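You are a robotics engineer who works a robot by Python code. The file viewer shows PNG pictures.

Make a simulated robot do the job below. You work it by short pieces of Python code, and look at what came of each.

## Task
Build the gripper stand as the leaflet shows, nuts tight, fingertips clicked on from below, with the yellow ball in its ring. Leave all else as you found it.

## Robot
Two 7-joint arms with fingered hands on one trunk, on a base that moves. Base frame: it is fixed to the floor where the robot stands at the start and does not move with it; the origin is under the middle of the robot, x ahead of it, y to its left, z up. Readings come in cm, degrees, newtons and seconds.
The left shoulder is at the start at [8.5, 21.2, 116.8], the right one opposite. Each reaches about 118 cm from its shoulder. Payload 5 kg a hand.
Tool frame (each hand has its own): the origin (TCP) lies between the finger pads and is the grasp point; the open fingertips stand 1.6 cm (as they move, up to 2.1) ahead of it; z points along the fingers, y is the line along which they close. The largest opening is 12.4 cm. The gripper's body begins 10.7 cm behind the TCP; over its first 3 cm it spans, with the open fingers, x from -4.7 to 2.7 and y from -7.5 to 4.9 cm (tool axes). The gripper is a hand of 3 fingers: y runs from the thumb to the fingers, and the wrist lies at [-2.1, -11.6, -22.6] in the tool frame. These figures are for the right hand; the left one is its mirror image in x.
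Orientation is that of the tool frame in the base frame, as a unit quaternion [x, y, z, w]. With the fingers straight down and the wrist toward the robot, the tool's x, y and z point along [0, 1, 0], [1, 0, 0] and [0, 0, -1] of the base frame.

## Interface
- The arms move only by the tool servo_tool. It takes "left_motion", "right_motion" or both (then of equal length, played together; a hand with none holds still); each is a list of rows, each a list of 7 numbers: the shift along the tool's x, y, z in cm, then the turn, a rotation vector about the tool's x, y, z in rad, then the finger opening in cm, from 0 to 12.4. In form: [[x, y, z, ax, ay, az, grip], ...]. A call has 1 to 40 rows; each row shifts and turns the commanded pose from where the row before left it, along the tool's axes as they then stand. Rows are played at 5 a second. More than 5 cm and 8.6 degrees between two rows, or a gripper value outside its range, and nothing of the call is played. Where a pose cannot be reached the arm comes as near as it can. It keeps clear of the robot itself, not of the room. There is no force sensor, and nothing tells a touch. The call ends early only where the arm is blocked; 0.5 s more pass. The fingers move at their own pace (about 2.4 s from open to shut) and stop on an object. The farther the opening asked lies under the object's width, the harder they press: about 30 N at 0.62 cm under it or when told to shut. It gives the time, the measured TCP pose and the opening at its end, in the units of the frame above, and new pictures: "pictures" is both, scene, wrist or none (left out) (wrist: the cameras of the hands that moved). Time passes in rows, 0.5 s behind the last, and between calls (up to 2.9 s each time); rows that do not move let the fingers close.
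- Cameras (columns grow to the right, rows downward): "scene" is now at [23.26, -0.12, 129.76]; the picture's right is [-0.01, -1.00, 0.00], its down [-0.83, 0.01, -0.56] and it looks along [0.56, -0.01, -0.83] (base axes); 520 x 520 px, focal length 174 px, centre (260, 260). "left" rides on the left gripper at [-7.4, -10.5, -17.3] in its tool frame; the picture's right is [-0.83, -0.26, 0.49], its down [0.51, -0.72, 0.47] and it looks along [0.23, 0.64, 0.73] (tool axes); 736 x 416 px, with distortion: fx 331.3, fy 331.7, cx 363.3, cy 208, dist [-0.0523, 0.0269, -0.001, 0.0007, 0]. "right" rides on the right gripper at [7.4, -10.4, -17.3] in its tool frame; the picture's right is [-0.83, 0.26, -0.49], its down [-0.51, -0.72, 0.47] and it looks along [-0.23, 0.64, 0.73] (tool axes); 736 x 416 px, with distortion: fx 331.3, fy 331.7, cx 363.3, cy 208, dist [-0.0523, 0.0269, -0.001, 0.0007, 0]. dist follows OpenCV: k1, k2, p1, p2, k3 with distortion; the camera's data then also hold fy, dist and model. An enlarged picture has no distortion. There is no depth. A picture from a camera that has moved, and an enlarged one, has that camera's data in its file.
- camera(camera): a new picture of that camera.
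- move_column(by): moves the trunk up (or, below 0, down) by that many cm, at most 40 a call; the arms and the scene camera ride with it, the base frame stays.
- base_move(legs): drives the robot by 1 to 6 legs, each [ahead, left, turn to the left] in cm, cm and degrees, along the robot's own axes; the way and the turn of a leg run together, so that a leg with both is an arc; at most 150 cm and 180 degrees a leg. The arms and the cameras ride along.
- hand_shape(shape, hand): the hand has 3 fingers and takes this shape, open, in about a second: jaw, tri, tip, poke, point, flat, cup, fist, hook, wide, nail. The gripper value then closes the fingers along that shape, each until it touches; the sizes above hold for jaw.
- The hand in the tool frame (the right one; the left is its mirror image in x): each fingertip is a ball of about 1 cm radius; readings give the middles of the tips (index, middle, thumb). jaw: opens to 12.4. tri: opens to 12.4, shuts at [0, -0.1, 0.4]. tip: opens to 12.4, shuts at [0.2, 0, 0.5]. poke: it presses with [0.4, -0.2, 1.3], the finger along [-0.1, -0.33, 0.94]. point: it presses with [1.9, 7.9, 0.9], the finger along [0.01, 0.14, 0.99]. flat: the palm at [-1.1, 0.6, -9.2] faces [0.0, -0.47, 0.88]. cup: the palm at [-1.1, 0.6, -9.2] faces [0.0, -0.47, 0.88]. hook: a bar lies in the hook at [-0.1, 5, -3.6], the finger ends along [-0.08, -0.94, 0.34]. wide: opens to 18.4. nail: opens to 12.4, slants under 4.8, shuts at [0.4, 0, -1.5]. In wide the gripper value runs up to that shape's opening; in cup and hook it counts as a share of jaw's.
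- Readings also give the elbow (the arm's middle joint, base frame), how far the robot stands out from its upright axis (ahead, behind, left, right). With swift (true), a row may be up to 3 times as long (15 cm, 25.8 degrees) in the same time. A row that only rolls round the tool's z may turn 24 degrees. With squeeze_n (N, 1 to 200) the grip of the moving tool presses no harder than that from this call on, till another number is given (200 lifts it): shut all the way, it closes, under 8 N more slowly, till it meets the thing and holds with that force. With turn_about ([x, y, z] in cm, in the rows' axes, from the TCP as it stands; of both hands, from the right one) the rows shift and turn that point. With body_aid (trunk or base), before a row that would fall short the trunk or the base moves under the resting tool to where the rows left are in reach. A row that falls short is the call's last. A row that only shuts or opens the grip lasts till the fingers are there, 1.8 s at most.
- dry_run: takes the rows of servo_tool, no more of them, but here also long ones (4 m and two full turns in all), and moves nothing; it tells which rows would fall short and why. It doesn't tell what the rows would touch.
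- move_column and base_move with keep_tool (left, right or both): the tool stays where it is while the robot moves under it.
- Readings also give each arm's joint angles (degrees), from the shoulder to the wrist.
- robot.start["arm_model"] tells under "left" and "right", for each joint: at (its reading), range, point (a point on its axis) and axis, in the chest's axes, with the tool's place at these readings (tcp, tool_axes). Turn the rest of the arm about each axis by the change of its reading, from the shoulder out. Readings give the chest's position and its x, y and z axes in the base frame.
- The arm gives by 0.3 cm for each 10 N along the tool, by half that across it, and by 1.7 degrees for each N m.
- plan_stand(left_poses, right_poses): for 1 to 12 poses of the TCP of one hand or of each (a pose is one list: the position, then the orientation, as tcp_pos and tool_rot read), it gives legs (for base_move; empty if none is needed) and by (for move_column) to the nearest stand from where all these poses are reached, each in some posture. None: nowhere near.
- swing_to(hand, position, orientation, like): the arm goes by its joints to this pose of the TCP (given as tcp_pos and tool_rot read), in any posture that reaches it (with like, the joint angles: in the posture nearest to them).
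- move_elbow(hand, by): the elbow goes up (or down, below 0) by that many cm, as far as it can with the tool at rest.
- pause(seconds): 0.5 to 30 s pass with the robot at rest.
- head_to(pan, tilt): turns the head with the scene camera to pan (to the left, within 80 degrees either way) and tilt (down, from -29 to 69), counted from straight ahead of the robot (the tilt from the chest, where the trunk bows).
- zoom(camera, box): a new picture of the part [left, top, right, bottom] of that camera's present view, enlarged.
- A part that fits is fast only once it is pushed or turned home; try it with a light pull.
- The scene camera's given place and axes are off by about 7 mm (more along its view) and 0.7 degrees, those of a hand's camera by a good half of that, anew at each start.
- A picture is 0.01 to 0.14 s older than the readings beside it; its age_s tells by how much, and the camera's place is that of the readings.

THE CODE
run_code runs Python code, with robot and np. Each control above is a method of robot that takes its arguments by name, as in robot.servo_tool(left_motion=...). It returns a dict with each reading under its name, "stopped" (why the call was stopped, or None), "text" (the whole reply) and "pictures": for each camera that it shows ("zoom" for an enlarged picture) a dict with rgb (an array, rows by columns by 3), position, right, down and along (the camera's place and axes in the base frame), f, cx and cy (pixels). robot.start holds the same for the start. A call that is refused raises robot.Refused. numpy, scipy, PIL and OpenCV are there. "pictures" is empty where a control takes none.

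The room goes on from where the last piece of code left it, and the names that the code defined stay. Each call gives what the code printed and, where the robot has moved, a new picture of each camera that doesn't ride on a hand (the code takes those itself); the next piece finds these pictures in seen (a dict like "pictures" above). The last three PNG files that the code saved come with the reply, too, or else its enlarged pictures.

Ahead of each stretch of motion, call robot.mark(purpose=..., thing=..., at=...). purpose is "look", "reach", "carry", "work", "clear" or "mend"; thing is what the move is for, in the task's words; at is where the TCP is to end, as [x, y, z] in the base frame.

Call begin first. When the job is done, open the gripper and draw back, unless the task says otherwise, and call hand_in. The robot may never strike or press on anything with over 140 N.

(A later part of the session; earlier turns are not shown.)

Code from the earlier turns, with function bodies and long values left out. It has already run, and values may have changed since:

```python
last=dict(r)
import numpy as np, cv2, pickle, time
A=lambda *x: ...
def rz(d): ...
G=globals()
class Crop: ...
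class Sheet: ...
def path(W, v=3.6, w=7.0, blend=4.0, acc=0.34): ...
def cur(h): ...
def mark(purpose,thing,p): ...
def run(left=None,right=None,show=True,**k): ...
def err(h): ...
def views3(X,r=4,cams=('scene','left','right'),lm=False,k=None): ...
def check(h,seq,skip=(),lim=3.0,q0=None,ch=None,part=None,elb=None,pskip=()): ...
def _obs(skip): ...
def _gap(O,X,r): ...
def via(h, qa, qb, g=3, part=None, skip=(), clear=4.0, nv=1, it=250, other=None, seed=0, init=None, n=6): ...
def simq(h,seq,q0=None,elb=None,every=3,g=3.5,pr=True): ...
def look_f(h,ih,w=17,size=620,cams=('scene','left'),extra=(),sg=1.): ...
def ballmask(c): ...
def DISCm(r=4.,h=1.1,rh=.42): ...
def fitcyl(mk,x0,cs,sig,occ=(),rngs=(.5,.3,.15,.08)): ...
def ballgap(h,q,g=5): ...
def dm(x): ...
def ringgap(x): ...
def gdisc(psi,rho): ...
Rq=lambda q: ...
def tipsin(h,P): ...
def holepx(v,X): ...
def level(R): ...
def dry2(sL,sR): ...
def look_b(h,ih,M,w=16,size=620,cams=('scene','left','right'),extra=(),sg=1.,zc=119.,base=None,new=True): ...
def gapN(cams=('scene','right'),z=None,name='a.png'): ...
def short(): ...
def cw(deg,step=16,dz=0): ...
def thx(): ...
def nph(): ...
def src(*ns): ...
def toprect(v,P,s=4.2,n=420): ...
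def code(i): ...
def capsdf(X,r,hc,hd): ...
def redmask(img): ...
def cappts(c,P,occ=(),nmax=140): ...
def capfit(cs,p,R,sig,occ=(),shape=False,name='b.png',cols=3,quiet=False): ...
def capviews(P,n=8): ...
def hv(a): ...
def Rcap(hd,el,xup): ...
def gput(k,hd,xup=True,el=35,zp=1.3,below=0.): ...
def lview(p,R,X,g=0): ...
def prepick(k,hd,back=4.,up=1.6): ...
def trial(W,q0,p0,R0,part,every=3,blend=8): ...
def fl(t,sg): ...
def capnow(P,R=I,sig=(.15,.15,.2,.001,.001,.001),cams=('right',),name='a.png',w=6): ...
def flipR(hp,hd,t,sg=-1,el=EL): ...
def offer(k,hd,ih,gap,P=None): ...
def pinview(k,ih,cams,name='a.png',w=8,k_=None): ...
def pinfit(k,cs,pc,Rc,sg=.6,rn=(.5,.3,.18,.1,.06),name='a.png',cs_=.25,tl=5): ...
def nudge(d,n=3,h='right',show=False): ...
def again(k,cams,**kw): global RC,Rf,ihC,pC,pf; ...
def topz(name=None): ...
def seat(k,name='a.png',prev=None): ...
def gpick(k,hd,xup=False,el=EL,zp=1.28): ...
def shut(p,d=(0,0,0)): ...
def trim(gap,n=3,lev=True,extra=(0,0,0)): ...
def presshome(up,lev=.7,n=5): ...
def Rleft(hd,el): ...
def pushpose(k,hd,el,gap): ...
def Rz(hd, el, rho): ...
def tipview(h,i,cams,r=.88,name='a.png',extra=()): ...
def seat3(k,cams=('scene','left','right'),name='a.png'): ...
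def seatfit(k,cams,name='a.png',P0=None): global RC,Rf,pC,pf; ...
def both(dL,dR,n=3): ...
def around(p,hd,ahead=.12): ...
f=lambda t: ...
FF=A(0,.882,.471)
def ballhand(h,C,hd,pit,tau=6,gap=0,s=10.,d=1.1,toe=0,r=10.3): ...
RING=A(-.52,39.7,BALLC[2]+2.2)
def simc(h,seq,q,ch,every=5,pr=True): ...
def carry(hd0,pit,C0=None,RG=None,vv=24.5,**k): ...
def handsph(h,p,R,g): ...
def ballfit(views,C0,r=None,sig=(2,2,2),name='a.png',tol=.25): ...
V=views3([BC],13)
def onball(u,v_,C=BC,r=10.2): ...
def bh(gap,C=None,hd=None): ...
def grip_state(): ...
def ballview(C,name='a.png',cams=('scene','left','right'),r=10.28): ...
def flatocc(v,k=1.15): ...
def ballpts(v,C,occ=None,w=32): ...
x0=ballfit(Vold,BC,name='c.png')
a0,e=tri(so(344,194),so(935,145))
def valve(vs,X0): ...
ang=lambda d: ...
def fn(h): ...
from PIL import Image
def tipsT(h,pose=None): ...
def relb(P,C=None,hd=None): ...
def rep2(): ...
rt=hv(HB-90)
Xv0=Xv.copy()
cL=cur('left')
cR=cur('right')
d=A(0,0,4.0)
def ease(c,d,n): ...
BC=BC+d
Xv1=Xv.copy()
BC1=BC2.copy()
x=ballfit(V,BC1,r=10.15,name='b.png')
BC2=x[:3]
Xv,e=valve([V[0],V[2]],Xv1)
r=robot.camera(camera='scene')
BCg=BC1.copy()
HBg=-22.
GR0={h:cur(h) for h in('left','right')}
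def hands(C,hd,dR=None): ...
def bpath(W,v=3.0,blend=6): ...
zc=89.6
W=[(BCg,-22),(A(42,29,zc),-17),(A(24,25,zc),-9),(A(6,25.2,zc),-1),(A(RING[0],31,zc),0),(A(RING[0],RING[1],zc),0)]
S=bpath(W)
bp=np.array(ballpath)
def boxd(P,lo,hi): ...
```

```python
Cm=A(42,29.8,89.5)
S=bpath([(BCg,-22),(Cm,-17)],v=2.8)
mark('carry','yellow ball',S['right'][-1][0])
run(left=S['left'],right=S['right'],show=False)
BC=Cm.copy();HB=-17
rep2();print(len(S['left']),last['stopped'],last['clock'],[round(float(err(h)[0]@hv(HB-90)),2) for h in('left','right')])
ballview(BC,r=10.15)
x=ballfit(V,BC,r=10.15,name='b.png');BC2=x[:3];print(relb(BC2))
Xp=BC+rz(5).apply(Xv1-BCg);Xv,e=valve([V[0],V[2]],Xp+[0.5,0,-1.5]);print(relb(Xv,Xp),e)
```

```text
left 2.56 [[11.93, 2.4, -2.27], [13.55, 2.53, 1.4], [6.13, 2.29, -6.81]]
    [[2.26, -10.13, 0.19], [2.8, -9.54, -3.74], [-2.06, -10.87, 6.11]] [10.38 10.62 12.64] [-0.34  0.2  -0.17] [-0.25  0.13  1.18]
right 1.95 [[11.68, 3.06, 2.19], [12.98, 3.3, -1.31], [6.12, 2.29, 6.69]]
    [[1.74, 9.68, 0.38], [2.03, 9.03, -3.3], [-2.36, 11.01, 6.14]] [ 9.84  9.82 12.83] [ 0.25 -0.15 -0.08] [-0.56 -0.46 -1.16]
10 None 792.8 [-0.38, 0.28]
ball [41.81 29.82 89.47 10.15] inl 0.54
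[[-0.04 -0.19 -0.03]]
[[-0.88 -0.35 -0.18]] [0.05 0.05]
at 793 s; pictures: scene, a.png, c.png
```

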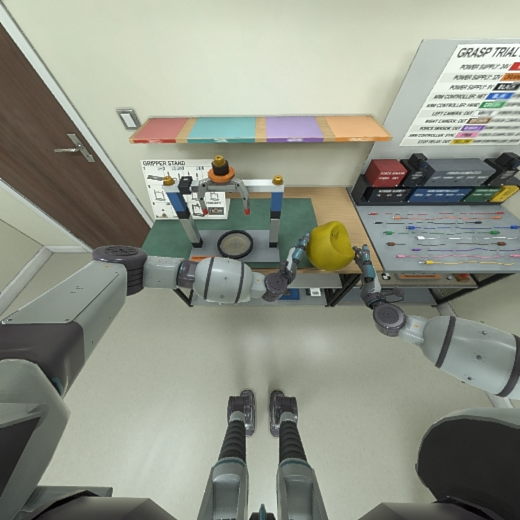

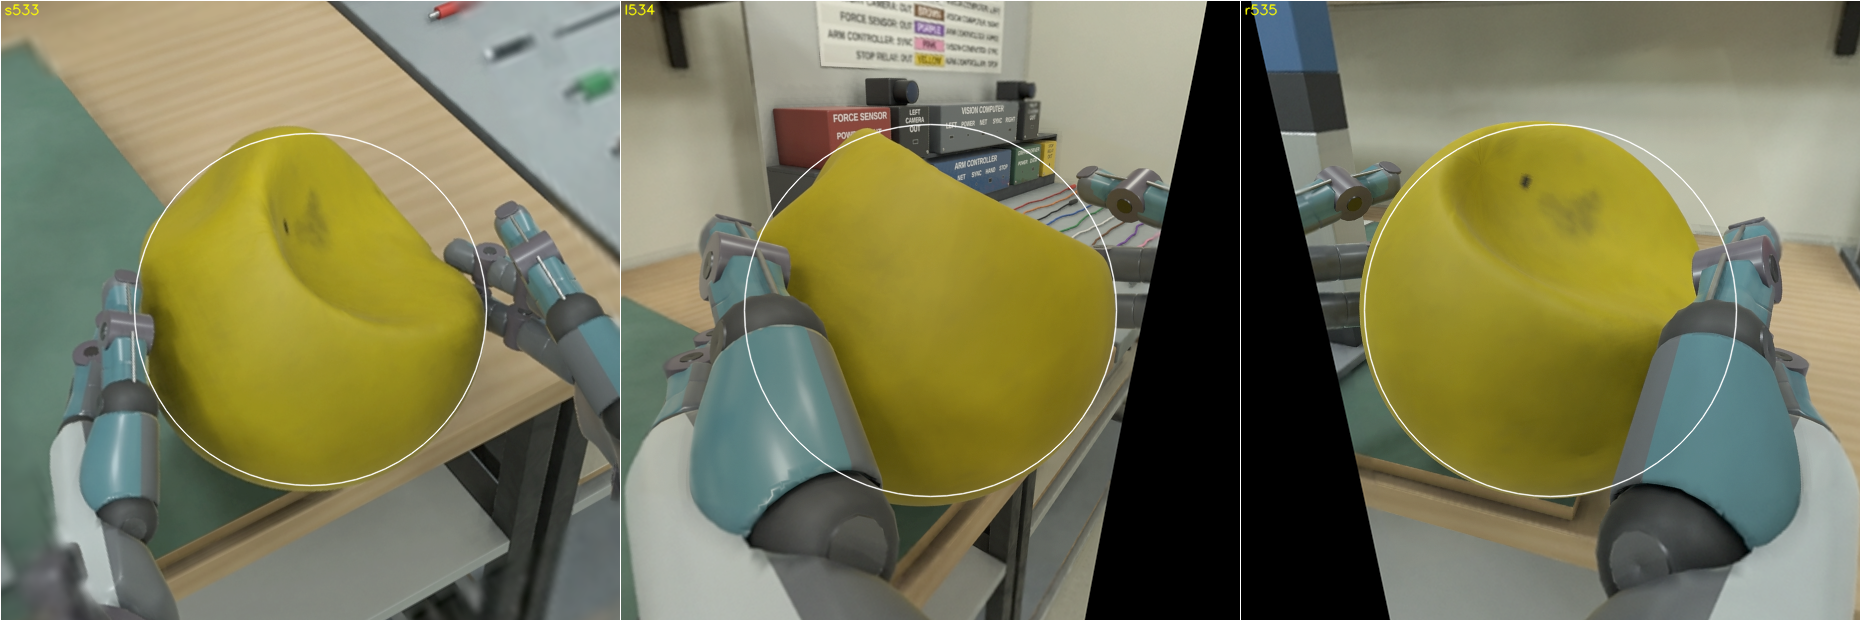

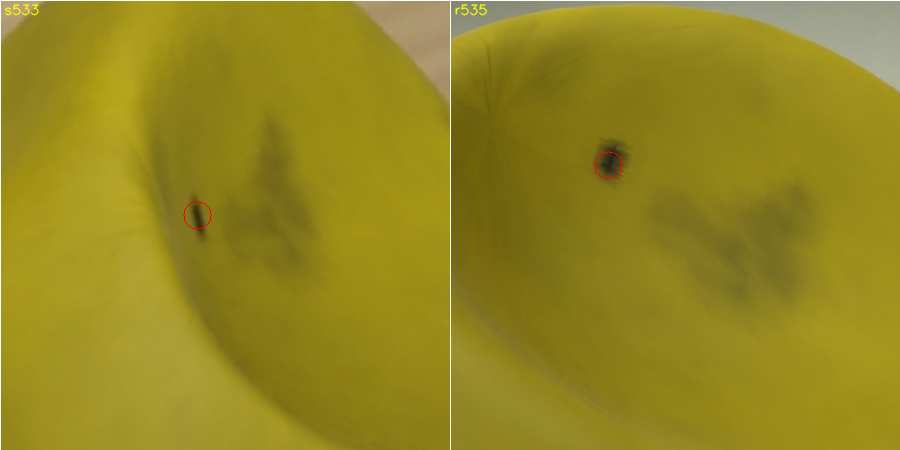

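```python
d_=relb(Xv,BC2)[0];print('valve now',d_.round(2),np.degrees(np.arctan2(-d_[0],d_[2])).round(1),np.degrees(np.arctan2(d_[1],d_[2])).round(1))
try:
    d0=relb(a0,x0[:3],-22)[0];print('valve first',d0.round(2),np.degrees(np.arctan2(-d0[0],d0[2])).round(1),np.degrees(np.arctan2(d0[1],d0[2])).round(1))
except Exception as e: print(e)
from scipy.spatial.transform import Rotation as Rot
BCg=BC2.copy();HBg=-17.;GR0={h:cur(h) for h in('left','right')}
def QQ(hd,pf,roll=0): return rz(hd)*Rot.from_rotvec(np.radians(pf)*A(-1,0,0))*Rot.from_rotvec(np.radians(roll)*A(0,1,0))
def hands(C,Q,sq=0):
    D=Q*rz(-HBg);o={}
    for h in GR0:
        sg=1 if h=='right' else -1
        o[h]=(A(C)+D.apply(GR0[h][0]-BCg-sg*sq*hv(HBg-90)),D*GR0[h][1],GR0[h][2])
    return o
def bpath(W,v=3.0,blend=6):
    s=path([(A(p),Q,q) for p,Q,q in W],v=v,blend=blend);G['ballpath']=[x[0] for x in s]
    H=[hands(*x) for x in s]
    return {h:[x[h] for x in H] for h in GR0}
zc=89.9
W=[(BCg,QQ(-17,0),0),(A(25,25.2,zc),QQ(-9,7),.15),(A(6,25.2,zc),QQ(-1,14),.15),(A(RING[0],31,zc),QQ(0,16),.15),(A(RING[0],RING[1],zc),QQ(0,17),.15)]
S=bpath(W,v=3.5);bp=np.array(ballpath);print(len(bp));print(bp.round(1).tolist())
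print('ball-post gap',(boxd(bp,(16.55,38,77),(20.6,42,115))-10.3).min().round(2))
for h in S: check(h,S[h],lim=5)
print(dry2(S['left'],S['right']))
for h in S: print(h,relb(tipsT(h,S[h][-1][:2]),bp[-1],0).round(2).tolist(),S[h][-1][1].apply(FF).round(2))
```

```text
valve now [-0.2  -1.24  7.18] 1.6 -9.8
valve first [ 1.7  -1.25  7.06] -13.6 -10.0
18
[[40.9, 29.6, 89.5], [38.9, 29.0, 89.5], [35.9, 28.2, 89.6], [32.6, 27.3, 89.7], [29.3, 26.4, 89.8], [26.0, 25.8, 89.8], [22.7, 25.4, 89.9], [19.3, 25.2, 89.9], [15.9, 25.2, 89.9], [12.5, 25.2, 89.9], [9.1, 25.4, 89.9], [5.9, 26.2, 89.9], [3.0, 27.9, 89.9], [0.7, 30.4, 89.9], [-0.4, 33.5, 89.9], [-0.5, 36.7, 89.9], [-0.5, 38.7, 89.9], [-0.5, 39.7, 89.9]]
ball-post gap 2.5
left 18 rows ikerr 0.0 end J [  93.   62. -115.  114.  -28.  -27. -140.] elb [-49.  -6. 125.] | gaps: postL 3.2(thumb@17), blueL 3.8(thumb@17), plate 4.1(ftip@15), postR 4.6(ftip@3)
right 18 rows ikerr 0.0 end J [  97.   31. -120.  112.  -12.  -52. -141.] elb [ 56.  11. 123.] | gaps: postR 2.7(thumb@17), blueR 3.2(thumb@17), plate 4.5(ftip@16)
every row is in reach
left fingertips at the last pose, as now bent (base frame): [[16.3, 40.1, 89.6], [16.4, 39.1, 85.7], [14.2, 38.5, 96.5]]
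right fingertips at the last pose, as now bent (base frame): [[31.2, 29.1, 89.8], [30.2, 28.8, 86.2], [31.1, 26.3, 96.5]]
True
left [[2.35, -9.23, -0.27], [1.73, -8.62, -4.19], [-0.06, -10.06, 6.63]] [ 0.03  0.84 -0.54]
right [[2.02, 9.27, -0.11], [1.24, 8.57, -3.71], [-0.24, 10.75, 6.55]] [-0.03  0.84 -0.54]
at 793 s; pictures: scene
```

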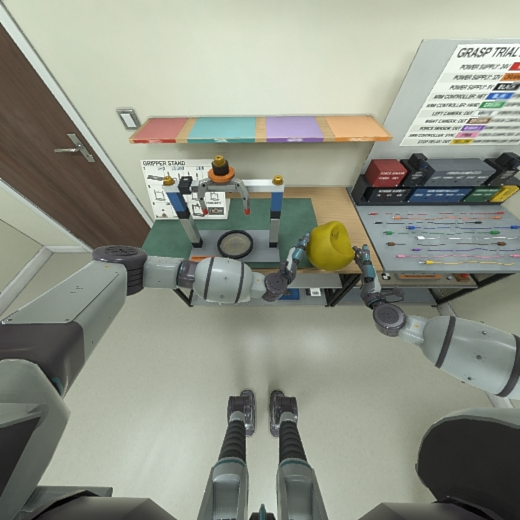

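```python
W=[(BCg,QQ(-17,0),0),(A(25,25.2,zc),QQ(-9,9),.15),(A(6,25.2,zc),QQ(-1,17),.15),(A(RING[0],31,zc),QQ(0,19),.15),(A(RING[0],RING[1],zc),QQ(0,20),.15)]
S=bpath(W,v=3.5)
for h in S: check(h,S[h],lim=5)
assert dry2(S['left'],S['right'])
mark('carry','yellow ball',S['right'][-1][0])
run(left=S['left'],right=S['right'],show=False)
BC=A(RING[0],RING[1],zc);HB=0
rep2();print(len(S['left']),last['stopped'],last['clock'],[round(float(err(h)[0]@hv(HB-90)),2) for h in('left','right')])
ballview(BC,r=10.15)
x=ballfit(V,BC,r=10.15,name='b.png');BC2=x[:3];print(relb(BC2))
Xp=BC+A(-1.25,1,7.1);Xv,e=valve([V[0],V[2]],Xp+[0.5,0,-1.5]);print(relb(Xv,BC2),e)
```

```text
left 18 rows ikerr 0.0 end J [  98.   62. -119.  114.  -22.  -26. -142.] elb [-49.  -5. 126.] | gaps: postL 3.2(thumb@17), blueL 3.8(thumb@17), plate 4.0(ftip@16), postR 4.6(ftip@3)
right 18 rows ikerr 0.0 end J [  99.   31. -121.  112.   -7.  -51. -141.] elb [ 56.  12. 124.] | gaps: postR 2.6(thumb@17), blueR 3.1(thumb@17), plate 4.4(ftip@16)
every row is in reach
left fingertips at the last pose, as now bent (base frame): [[16.3, 40.0, 89.4], [16.3, 38.9, 85.6], [14.4, 38.7, 96.5]]
right fingertips at the last pose, as now bent (base frame): [[31.2, 29.1, 89.7], [30.1, 28.6, 86.2], [31.3, 26.6, 96.5]]
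left 2.39 [[12.01, 2.53, -2.31], [13.29, 2.73, 1.43], [6.13, 2.29, -6.81]]
    [[2.3, -9.77, -0.7], [1.19, -9.12, -4.45], [0.11, -10.61, 6.32]] [10.06 10.22 12.35] [-0.49 -0.04 -0.41] [0.24 0.73 0.99]
right 1.92 [[11.68, 3.06, 2.19], [12.98, 3.29, -1.42], [6.12, 2.29, 6.69]]
    [[1.83, 9.8, -0.43], [0.78, 9.13, -4.06], [-0.06, 11.14, 6.38]] [ 9.97 10.03 12.84] [ 0.36 -0.07 -0.23] [-0.4  -0.84 -0.93]
18 None 797.0 [-0.49, 0.36]
ball [-0.48 39.63 89.63 10.15] inl 0.54
[[-0.07  0.04 -0.27]]
[[ 2.64 -1.19  6.92]] [0.1 0.1]
at 797 s; pictures: scene, a.png, c.png
```

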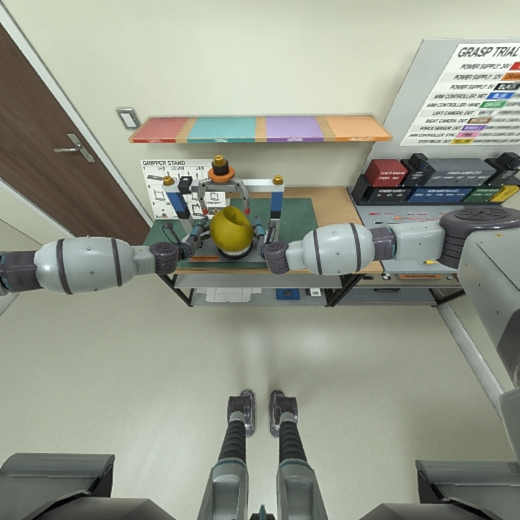

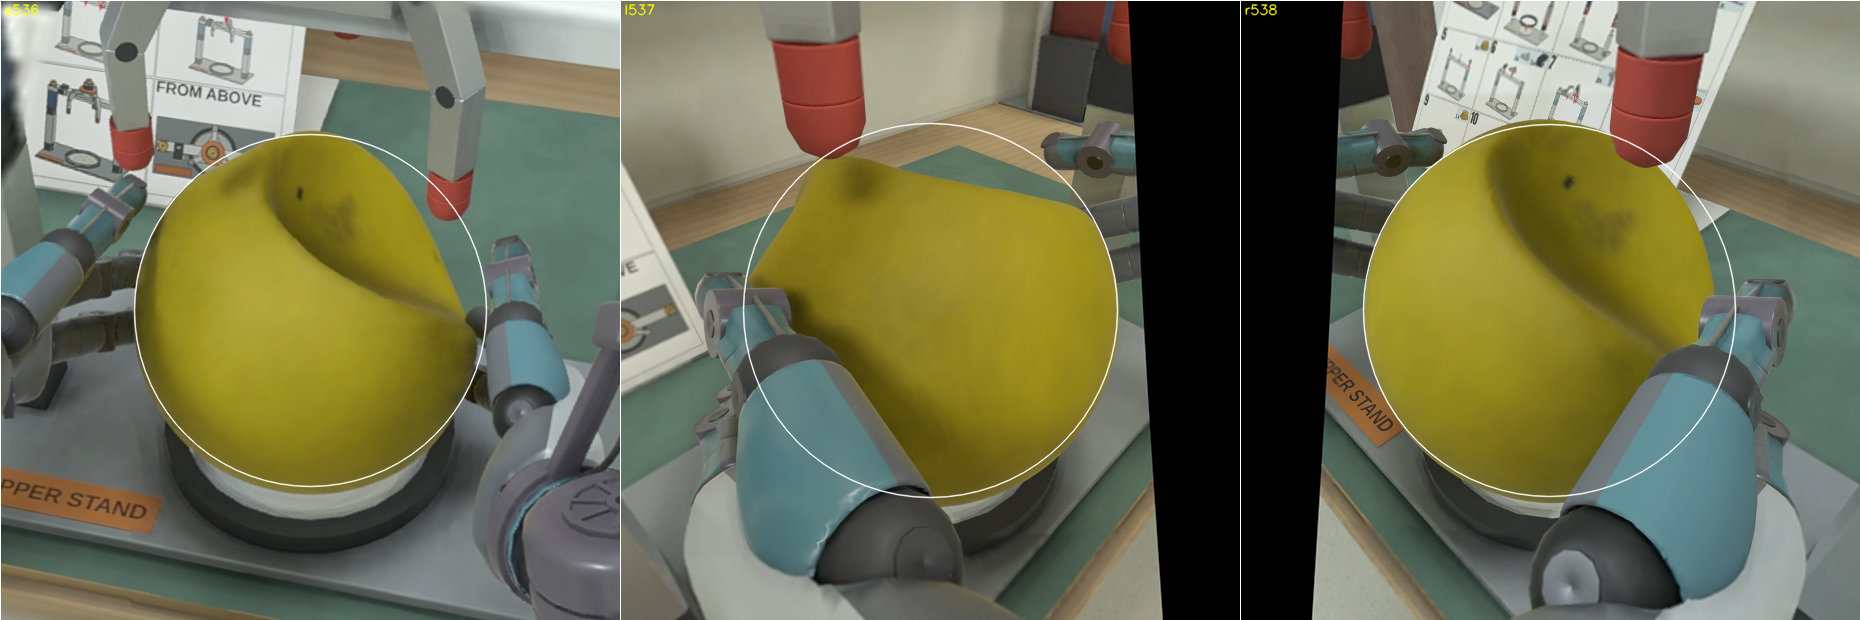

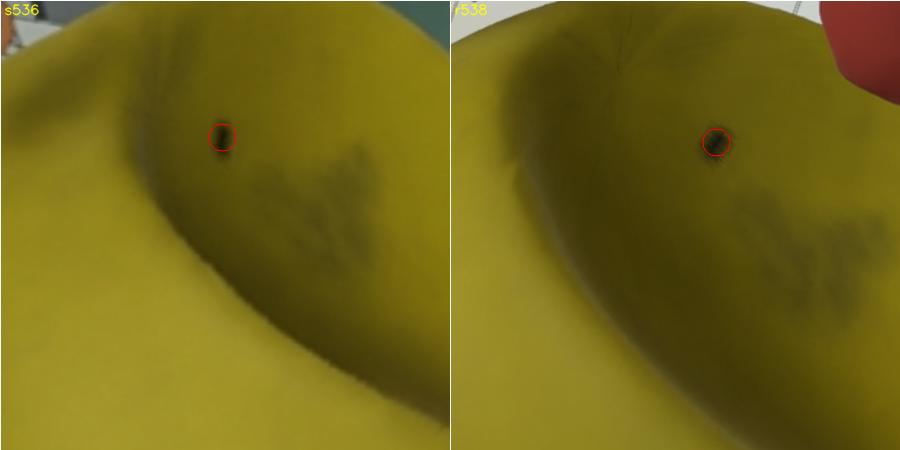

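```python
Cf=A(-0.56,39.72,86.7)
S=bpath([(BC,QQ(0,20),.15),(A(Cf[0],Cf[1],87.9),QQ(0,13.5),.15),(Cf,QQ(0,13),.15)],v=0.8,blend=1)
for h in S: check(h,S[h],lim=3)
print(len(S['left']),np.array(ballpath)[:,2].round(2))
mark('carry','yellow ball',S['right'][-1][0])
run(left=S['left'],right=S['right'],show=False)
BC=Cf.copy()
rep2();print(last['stopped'],last['clock'])
ballview(BC,r=10.15)
x=ballfit(V,BC,r=10.15,name='b.png');BC2=x[:3];print(relb(BC2))
Xp=BC+A(-1.25,1.7,7.1);Xv,e=valve([V[0],V[2]],Xp+[0.5,0,-1.5]);print(relb(Xv,BC2),e)
```

```text
left 7 rows ikerr 0.0 end J [  83.   61. -109.  110.  -41.  -29. -134.] elb [-48.  -7. 121.] | gaps: plate 1.8(ftip@6)
right 7 rows ikerr 0.0 end J [  91.   31. -119.  108.  -21.  -54. -140.] elb [ 56.  10. 119.] | gaps: plate 2.2(ftip@6), postR 2.6(thumb@0)
7 [89.7  89.29 88.66 87.94 87.31 86.9  86.7 ]
left 2.28 [[12.03, 2.46, -2.38], [13.32, 2.62, 1.27], [6.13, 2.29, -6.81]]
    [[2.51, -9.81, 0.07], [1.94, -9.24, -3.72], [-0.61, -10.52, 6.72]] [10.13 10.15 12.5 ] [-0.41  0.11 -0.05] [0.52 0.97 1.29]
right 1.73 [[11.56, 2.96, 2.19], [12.99, 3.25, -1.15], [6.12, 2.29, 6.69]]
    [[1.82, 9.85, 0.25], [1.52, 9.19, -3.32], [-0.86, 11.08, 6.7]] [10.02  9.89 12.98] [ 0.34 -0.04  0.02] [ 0.42 -1.01 -0.8 ]
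None 798.9
ball [-0.5  39.83 87.35 10.15] inl 0.56
[[0.11 0.06 0.65]]
[[ 2.21 -1.34  7.09]] [0.02 0.02]
at 799 s; pictures: scene, a.png, c.png
```

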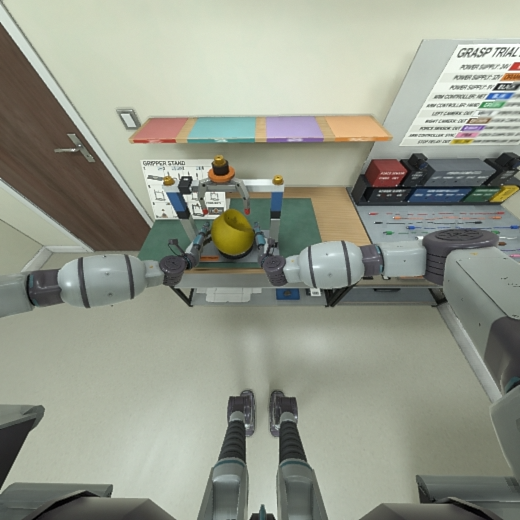

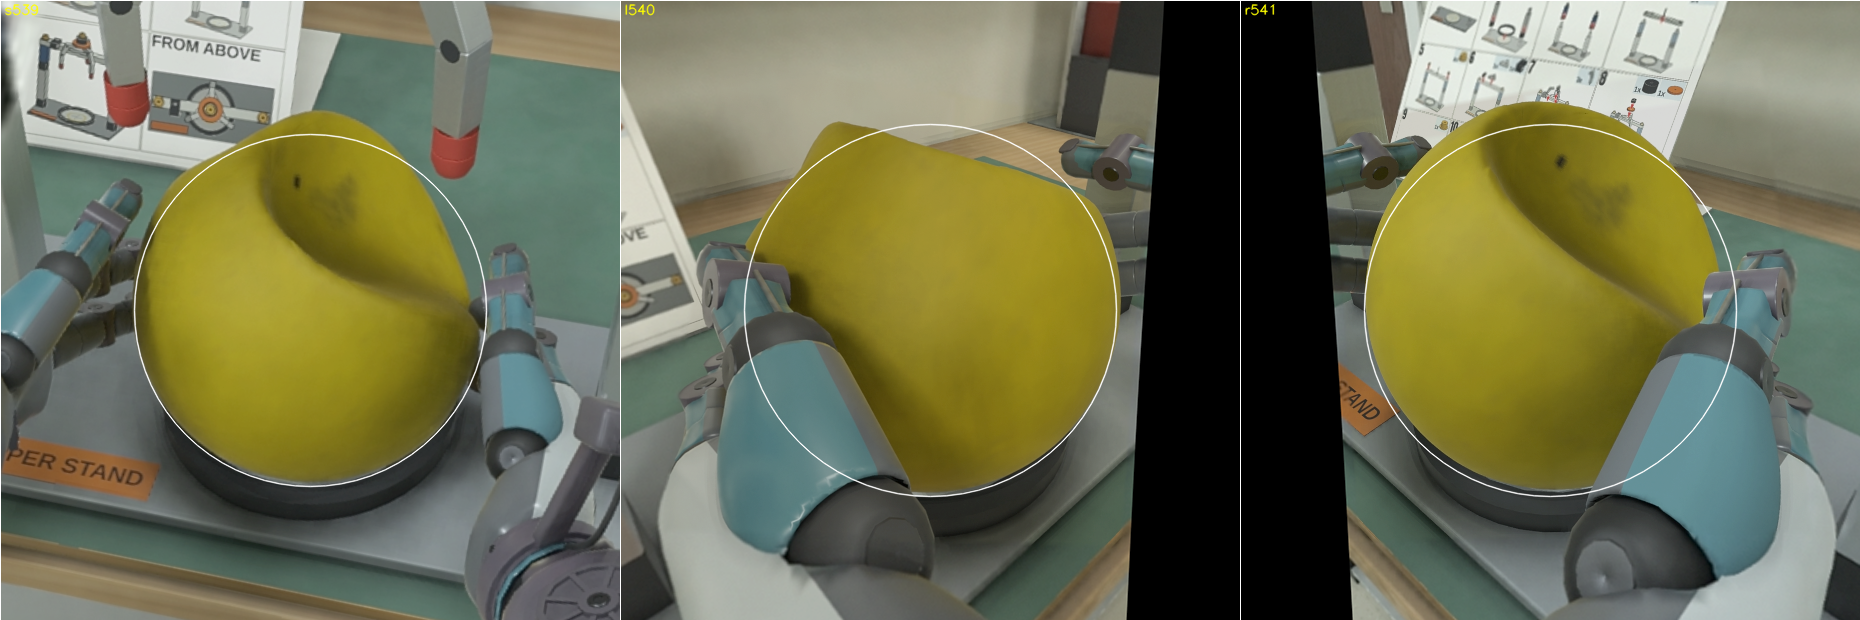

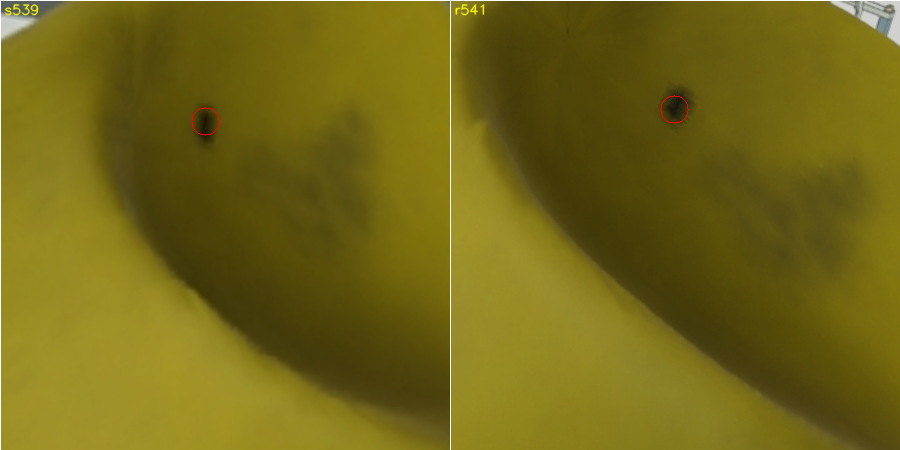

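```python
mark('clear','yellow ball',cur('right')[0])
cL=cur('left');cR=cur('right')
gL=np.linspace(cL[2],12.4,7)[1:];gR=np.linspace(cR[2],12.4,7)[1:]
run(left=[(cL[0]+A(0,0,.1)*(i+1),cL[1],float(g)) for i,g in enumerate(gL)],right=[(cR[0]+A(0,0,.1)*(i+1),cR[1],float(g)) for i,g in enumerate(gR)],show=False)
BC=BC2.copy()
rep2();print(last['stopped'],last['clock'])
ballview(BC,r=10.15)
x=ballfit(V,BC,r=10.15,name='b.png');BC2=x[:3];print(relb(BC2))
Xp=BC+A(-1.25,1.7,7.1);Xv,e=valve([V[0],V[2]],Xp+[0.5,0,-1.5]);print(Xv.round(2),relb(Xv,BC2),e)
```

```text
left 5.86 [[12.91, -0.09, -2.43], [14.36, -0.6, 1.32], [6.13, 2.29, -6.81]]
    [[3.03, -11.69, -0.86], [2.48, -11.69, -4.88], [-0.73, -10.07, 6.49]] [12.1  12.91 12.  ] [ 0.07 -0.09 -0.05] [-0.02 -0.11  0.09]
right 5.99 [[12.88, -0.17, 2.54], [14.49, -0.59, -1.27], [6.12, 2.29, 6.69]]
    [[3.13, 12.48, -0.66], [2.7, 12.41, -4.8], [-0.75, 10.75, 6.48]] [12.89 13.58 12.57] [ 0.08  0.05 -0.02] [ 0.11 -0.13  0.11]
None 800.6
ball [-0.3  39.72 87.63 10.15] inl 0.53
[[-0.1   0.2   0.28]]
[-1.65 41.25 94.51] [[ 1.53 -1.34  6.88]] [0.05 0.05]
at 801 s; pictures: scene, a.png, c.png
```

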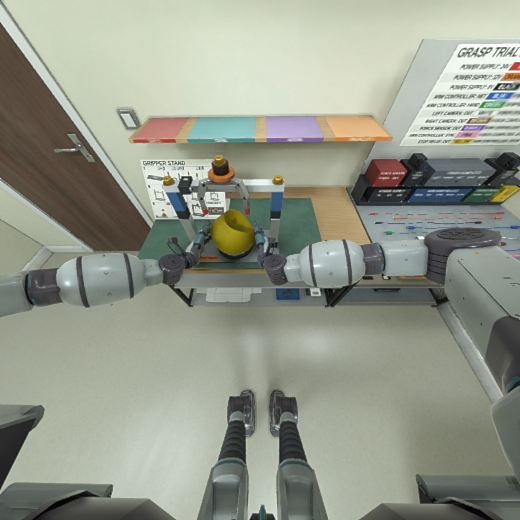

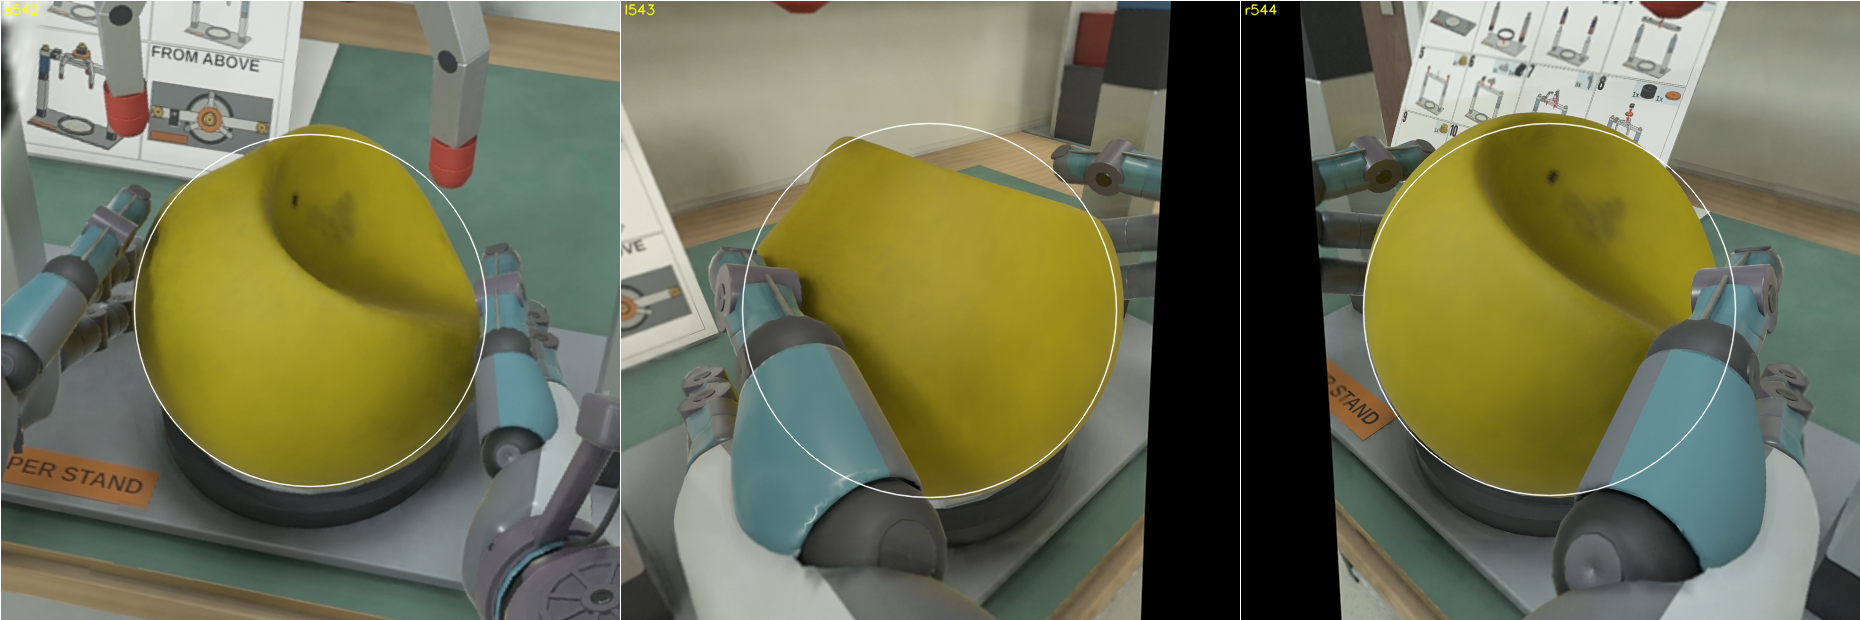

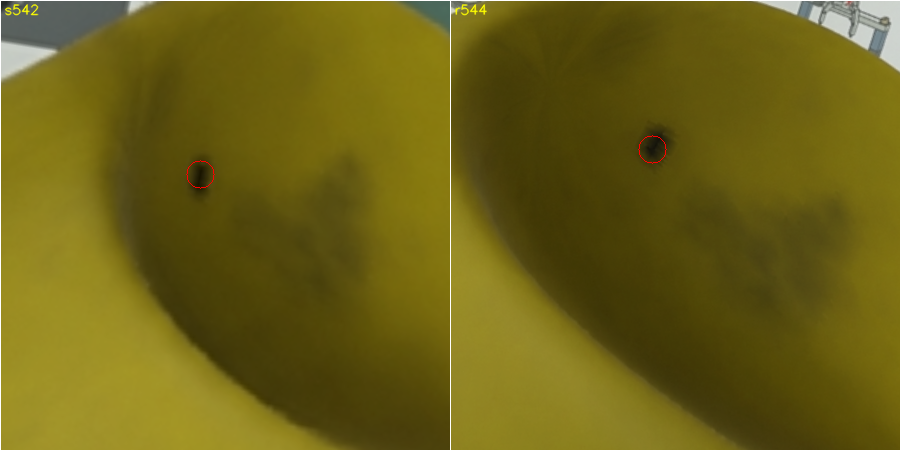

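```python
BC=BC2.copy()
SS={}
for h in('left','right'):
    sg=1 if h=='right' else -1;p,R,g=cur(h)
    R2=Rot.from_rotvec(np.radians(10)*A(1,0,0))*R
    SS[h]=path([(p,R,g),(p+A(sg*0.9,-3,0.5),R,g),(p+A(sg*2.5,-11,2),R,g),(p+A(sg*7,-26,5),R2,g)],v=3.5,blend=3)
n=min(len(s) for s in SS.values());print([len(s) for s in SS.values()])
for h in SS:
    check(h,SS[h],lim=4)
    print(h,'ball gap',min(min(np.linalg.norm(c-BC)-r-10.15 for c,r,nm in handsph(h,*x)) for x in SS[h]).round(2),[round(float((np.linalg.norm(tipsT(h,x[:2])-BC,axis=1)-11.15).min()),1) for x in SS[h]])
ok=dry2(SS['left'],SS['right'])
```

```text
[11, 11]
left 11 rows ikerr 0.0 end J [  52.   87.  -97.  134.  -78.  -43. -124.] elb [-56. -27. 127.] | gaps: plate 2.4(ftip@0), postL 3.2(finger@1)
left ball gap 0.84 [1.3, 1.6, 2.4, 3.8, 5.7, 8.1, 10.8, 13.3, 15.7, 17.3, 18.1]
right 11 rows ikerr 0.0 end J [  73.   45. -121.  138.  -48.  -77. -155.] elb [ 66.  -2. 111.] | gaps: postR 2.7(finger@1), plate 2.9(ftip@0)
right ball gap 1.02 [1.4, 1.8, 2.6, 4.1, 6.0, 8.4, 10.9, 13.4, 15.8, 17.4, 18.1]
every row is in reach
left fingertips at the last pose, as now bent (base frame): [[-5.7, 25.3, 93.1], [-5.5, 25.4, 89.0], [-7.2, 20.2, 99.6]]
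right fingertips at the last pose, as now bent (base frame): [[25.4, 3.2, 93.3], [25.5, 3.5, 89.2], [21.1, 0.1, 99.7]]
at 801 s; pictures: scene
```

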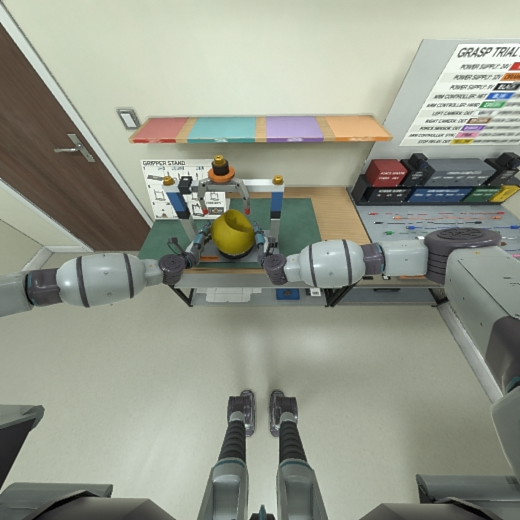

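```python
for h in('left','right'):
    sg=1 if h=='right' else -1;p,R,g=cur(h)
    R2=Rot.from_rotvec(np.radians(4)*A(1,0,0))*R
    SS[h]=path([(p,R,g),(p+A(sg*0.9,-3,0.5),R,g),(p+A(sg*2.5,-11,1.5),R,g),(p+A(sg*7,-24,2.5),R2,g)],v=3.5,blend=3)
    check(h,SS[h],lim=4)
assert len(SS['left'])==len(SS['right']) and dry2(SS['left'],SS['right'])
mark('clear','yellow ball',SS['right'][-1][0])
run(left=SS['left'],right=SS['right'],show=False)
print(last['stopped'],last['clock'],*err('left'),*err('right'))
Cc=A(-0.5,39.7,98)
V=views3([Cc],30,cams=('scene','left','right'))
Sheet([Crop(v,Cc,62,(620,620),gamma=.8,up=(0,0,1)) for v in V],3,'a.png')
Vb=views3([A(-0.5,37,82)],13,cams=('scene','left','right'))
Sheet([Crop(v,A(-0.5,37,83),28,(620,620),gamma=.6,up=(0,0,1)) for v in Vb],3,'b.png')
```

```text
left 10 rows ikerr 0.0 end J [  55.   85.  -98.  132.  -70.  -37. -126.] elb [-55. -26. 126.] | gaps: plate 2.4(ftip@0), postL 3.1(finger@1)
right 10 rows ikerr 0.0 end J [  76.   45. -122.  136.  -41.  -74. -151.] elb [ 66.  -0. 112.] | gaps: postR 2.6(finger@1), plate 2.9(ftip@0)
every row is in reach
left fingertips at the last pose, as now bent (base frame): [[-4.6, 26.7, 89.7], [-4.7, 26.5, 85.6], [-5.8, 22.3, 96.7]]
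right fingertips at the last pose, as now bent (base frame): [[26.4, 4.6, 89.8], [26.3, 4.6, 85.7], [22.5, 2.1, 96.7]]
None 803.1 [ 0.23 -0.   -0.08] [ 0.17 -0.08  0.15] [0.01 0.02 0.08] [-0.14 -0.18 -0.08]
at 803 s; pictures: scene, a.png, b.png
```

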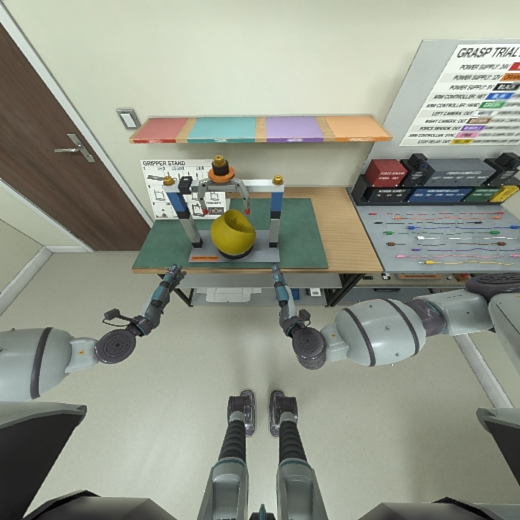

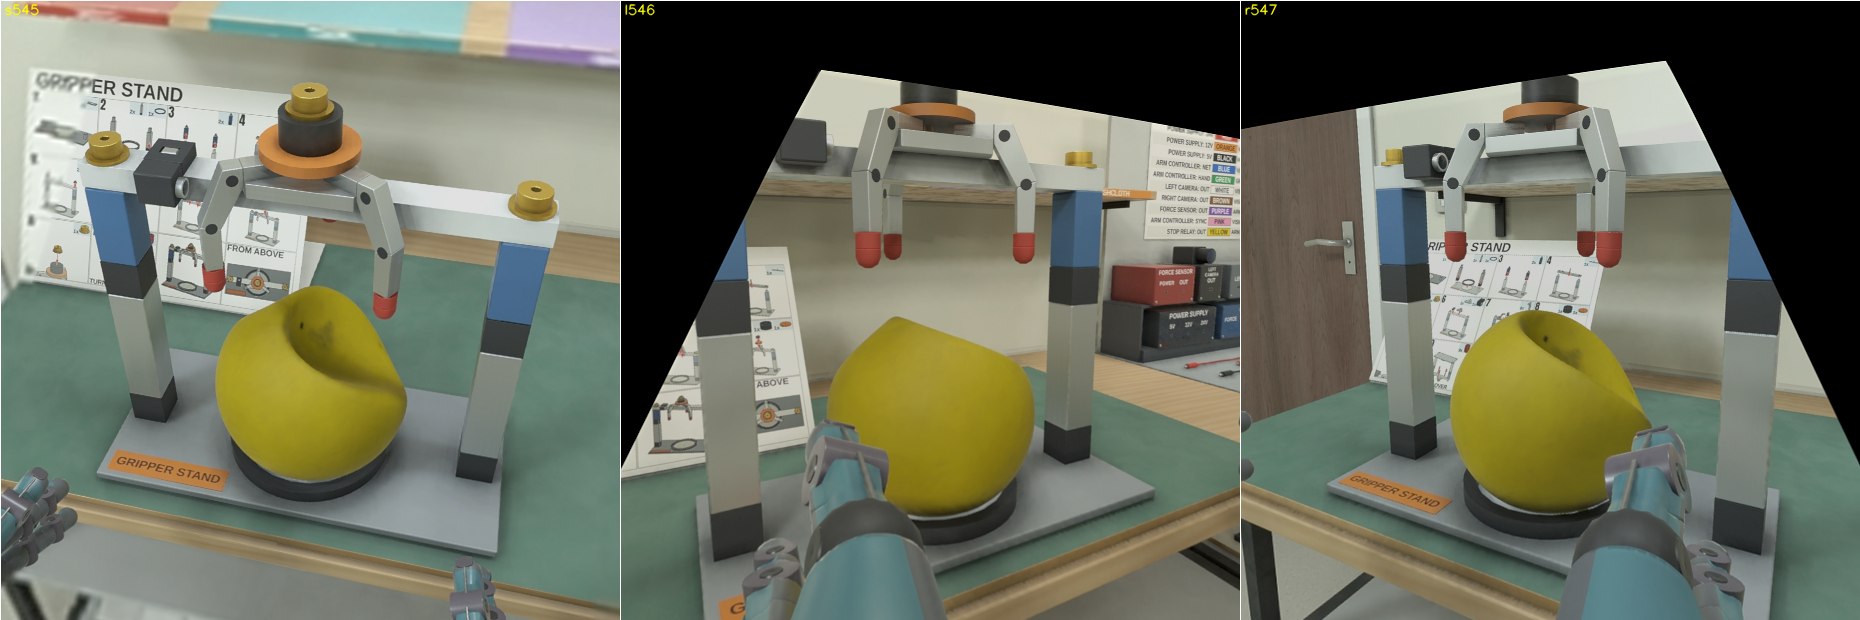

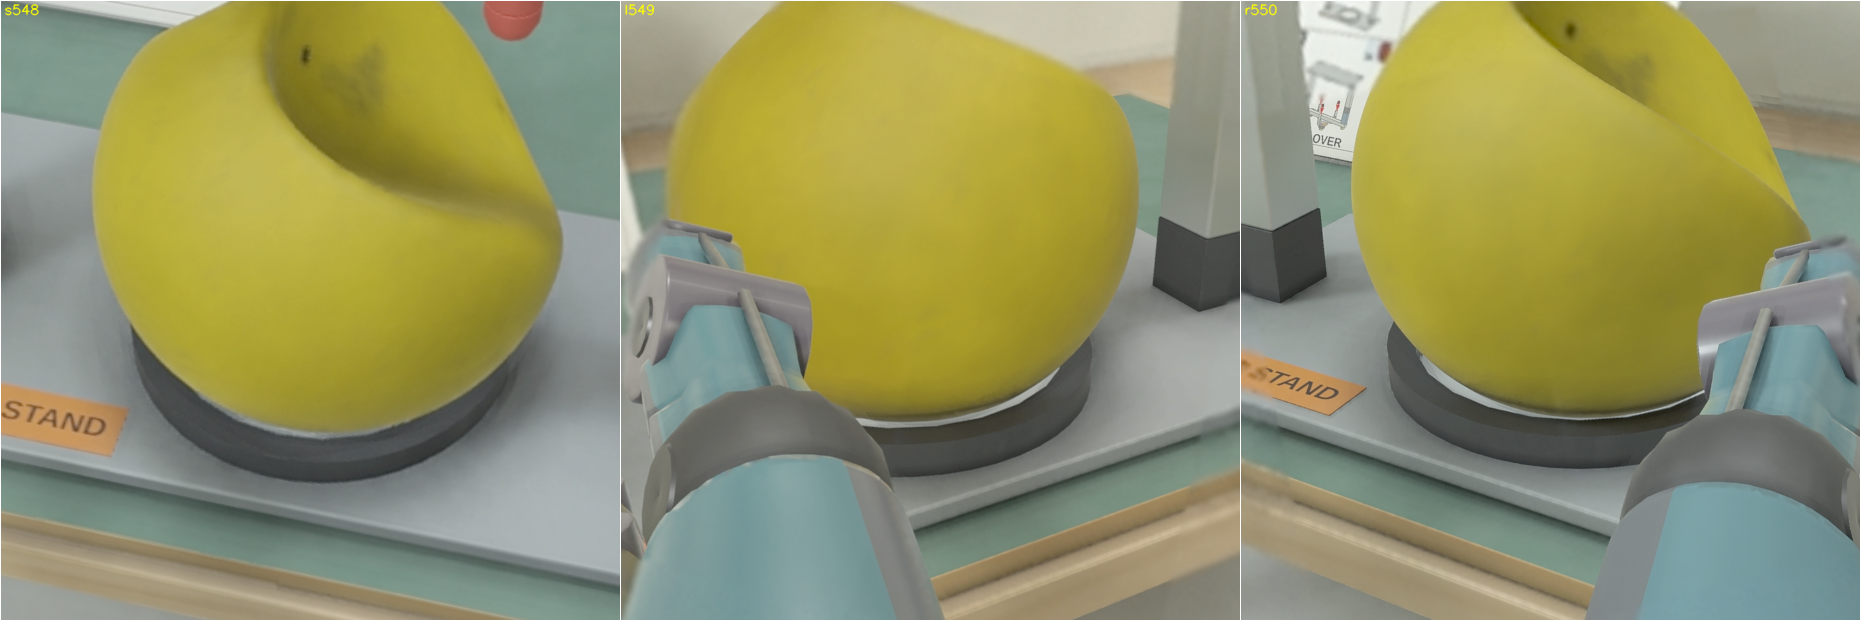

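```python
V=views3([BC],13,cams=('scene','left','right'))
x=ballfit(V,BC,r=10.15,name='a.png');print('ball vs ring',(x[:2]-A(-0.54,39.68)).round(2),x[2].round(2))
Xv,e=valve([V[0],V[2]],A(-1.2,41.2,93));print('valve',Xv.round(2),e)
cs=[]
for cam in('left','right'):
    for P in(A(-8.5,35.2,104.5),A(-0.5,49,104.5),A(7.5,35.2,104.5)):
        v=views3([P],4,cams=(cam,))[0];cs.append(Crop(v,P,7,(310,310),gamma=.8,up=(0,0,1)))
for P in(A(-19.5,40,114),A(-0.5,39.8,122),A(18.5,40,114)):
    v=views3([P],6,cams=('scene',))[0];cs.append(Crop(v,P,11,(310,310),gamma=.8,up=(0,0,1)))
for cam,P in(('right',A(-19.5,40,113)),('left',A(18.5,40,113)),('right',A(-12,40,113))):
    v=views3([P],6,cams=(cam,))[0];cs.append(Crop(v,P,11,(310,310),gamma=.8,up=(0,0,1)))
Sheet(cs,6,'b.png')
z=robot.zoom(camera='scene',box=[135,145,240,230])['pictures']['zoom']
Image.fromarray(z['rgb']).resize((1100,int(1100*z['rgb'].shape[0]/z['rgb'].shape[1])),Image.LANCZOS).save('c.png')
```

```text
ball [-0.26 39.5  87.89 10.15] inl 0.53
ball vs ring [ 0.28 -0.18] 87.89
valve [-1.66 40.98 94.72] [0.02 0.02]
at 803 s; pictures: b.png, c.png
```

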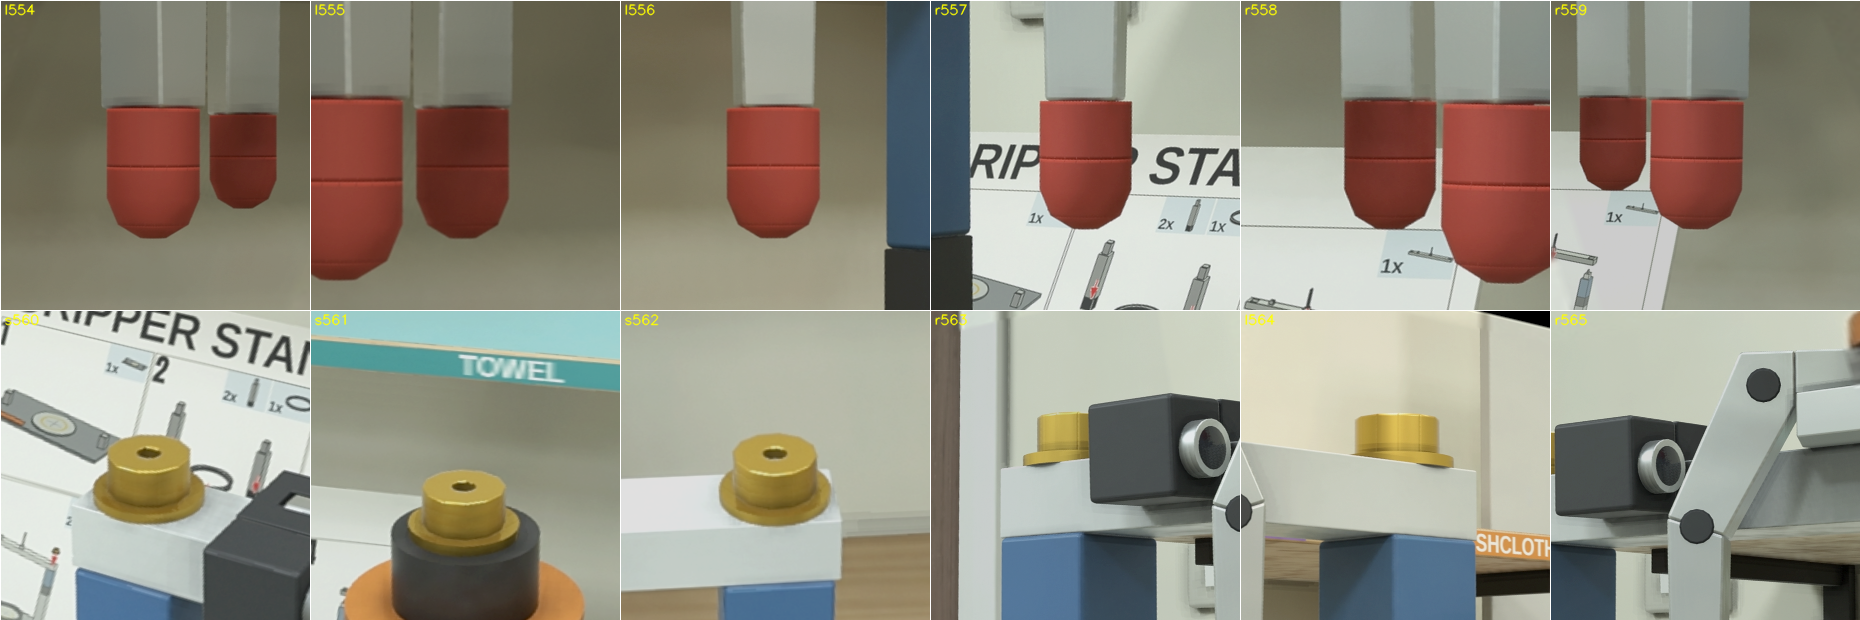

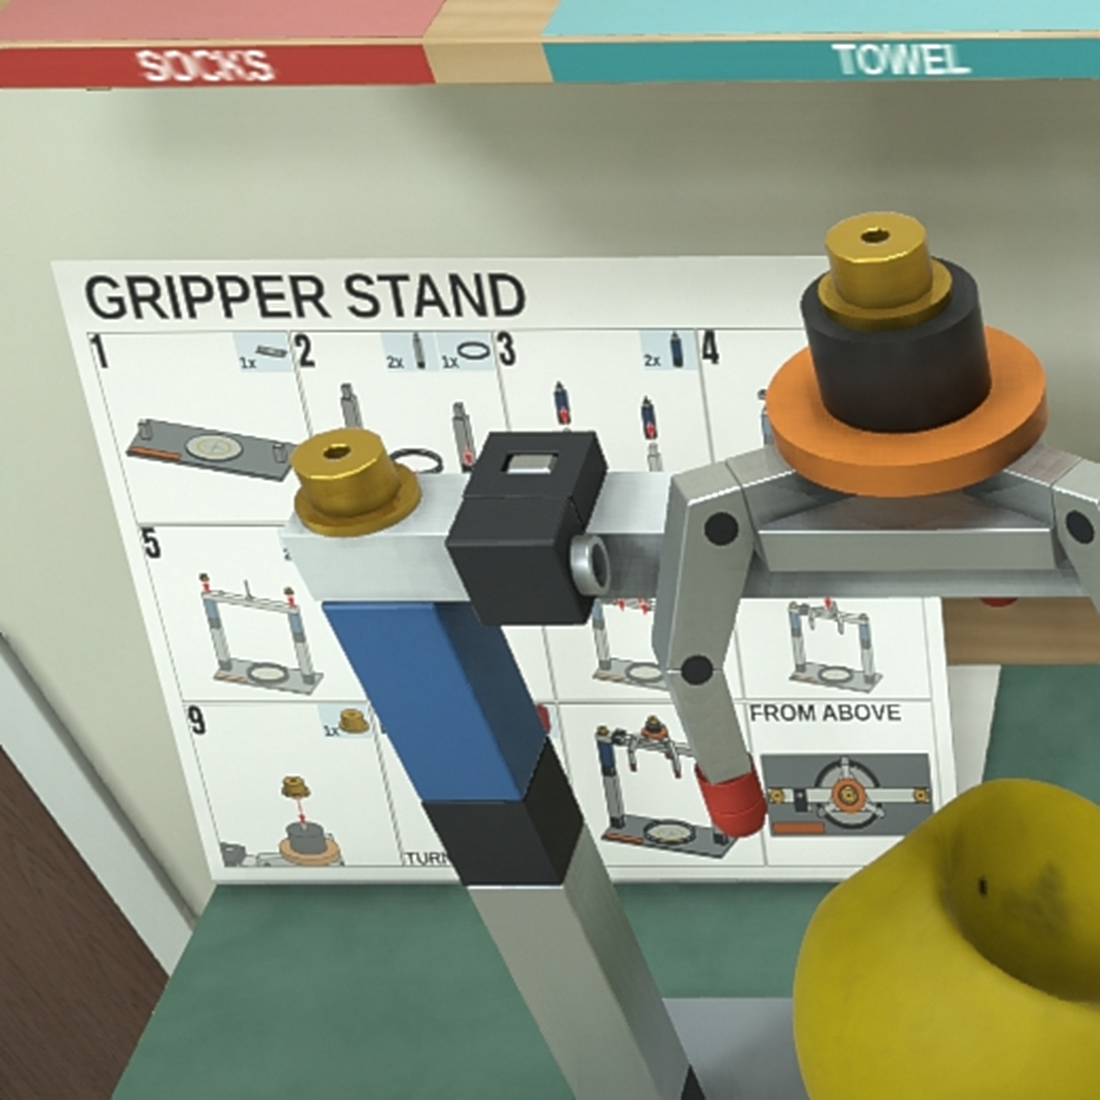

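```python
z=robot.zoom(camera='scene',box=[320,140,520,310])['pictures']['zoom']
Image.fromarray(z['rgb']).resize((1000,int(1000*z['rgb'].shape[0]/z['rgb'].shape[1])),Image.LANCZOS).save('a.png')
z=robot.zoom(camera='scene',box=[120,140,360,330])['pictures']['zoom']
Image.fromarray(z['rgb']).resize((1000,int(1000*z['rgb'].shape[0]/z['rgb'].shape[1])),Image.LANCZOS).save('b.png')
s0=robot.start['pictures']['scene']['rgb'];Image.fromarray(s0).resize((1040,1040),Image.LANCZOS).save('c.png')
```

```text
at 803 s; pictures: a.png, b.png, c.png
```

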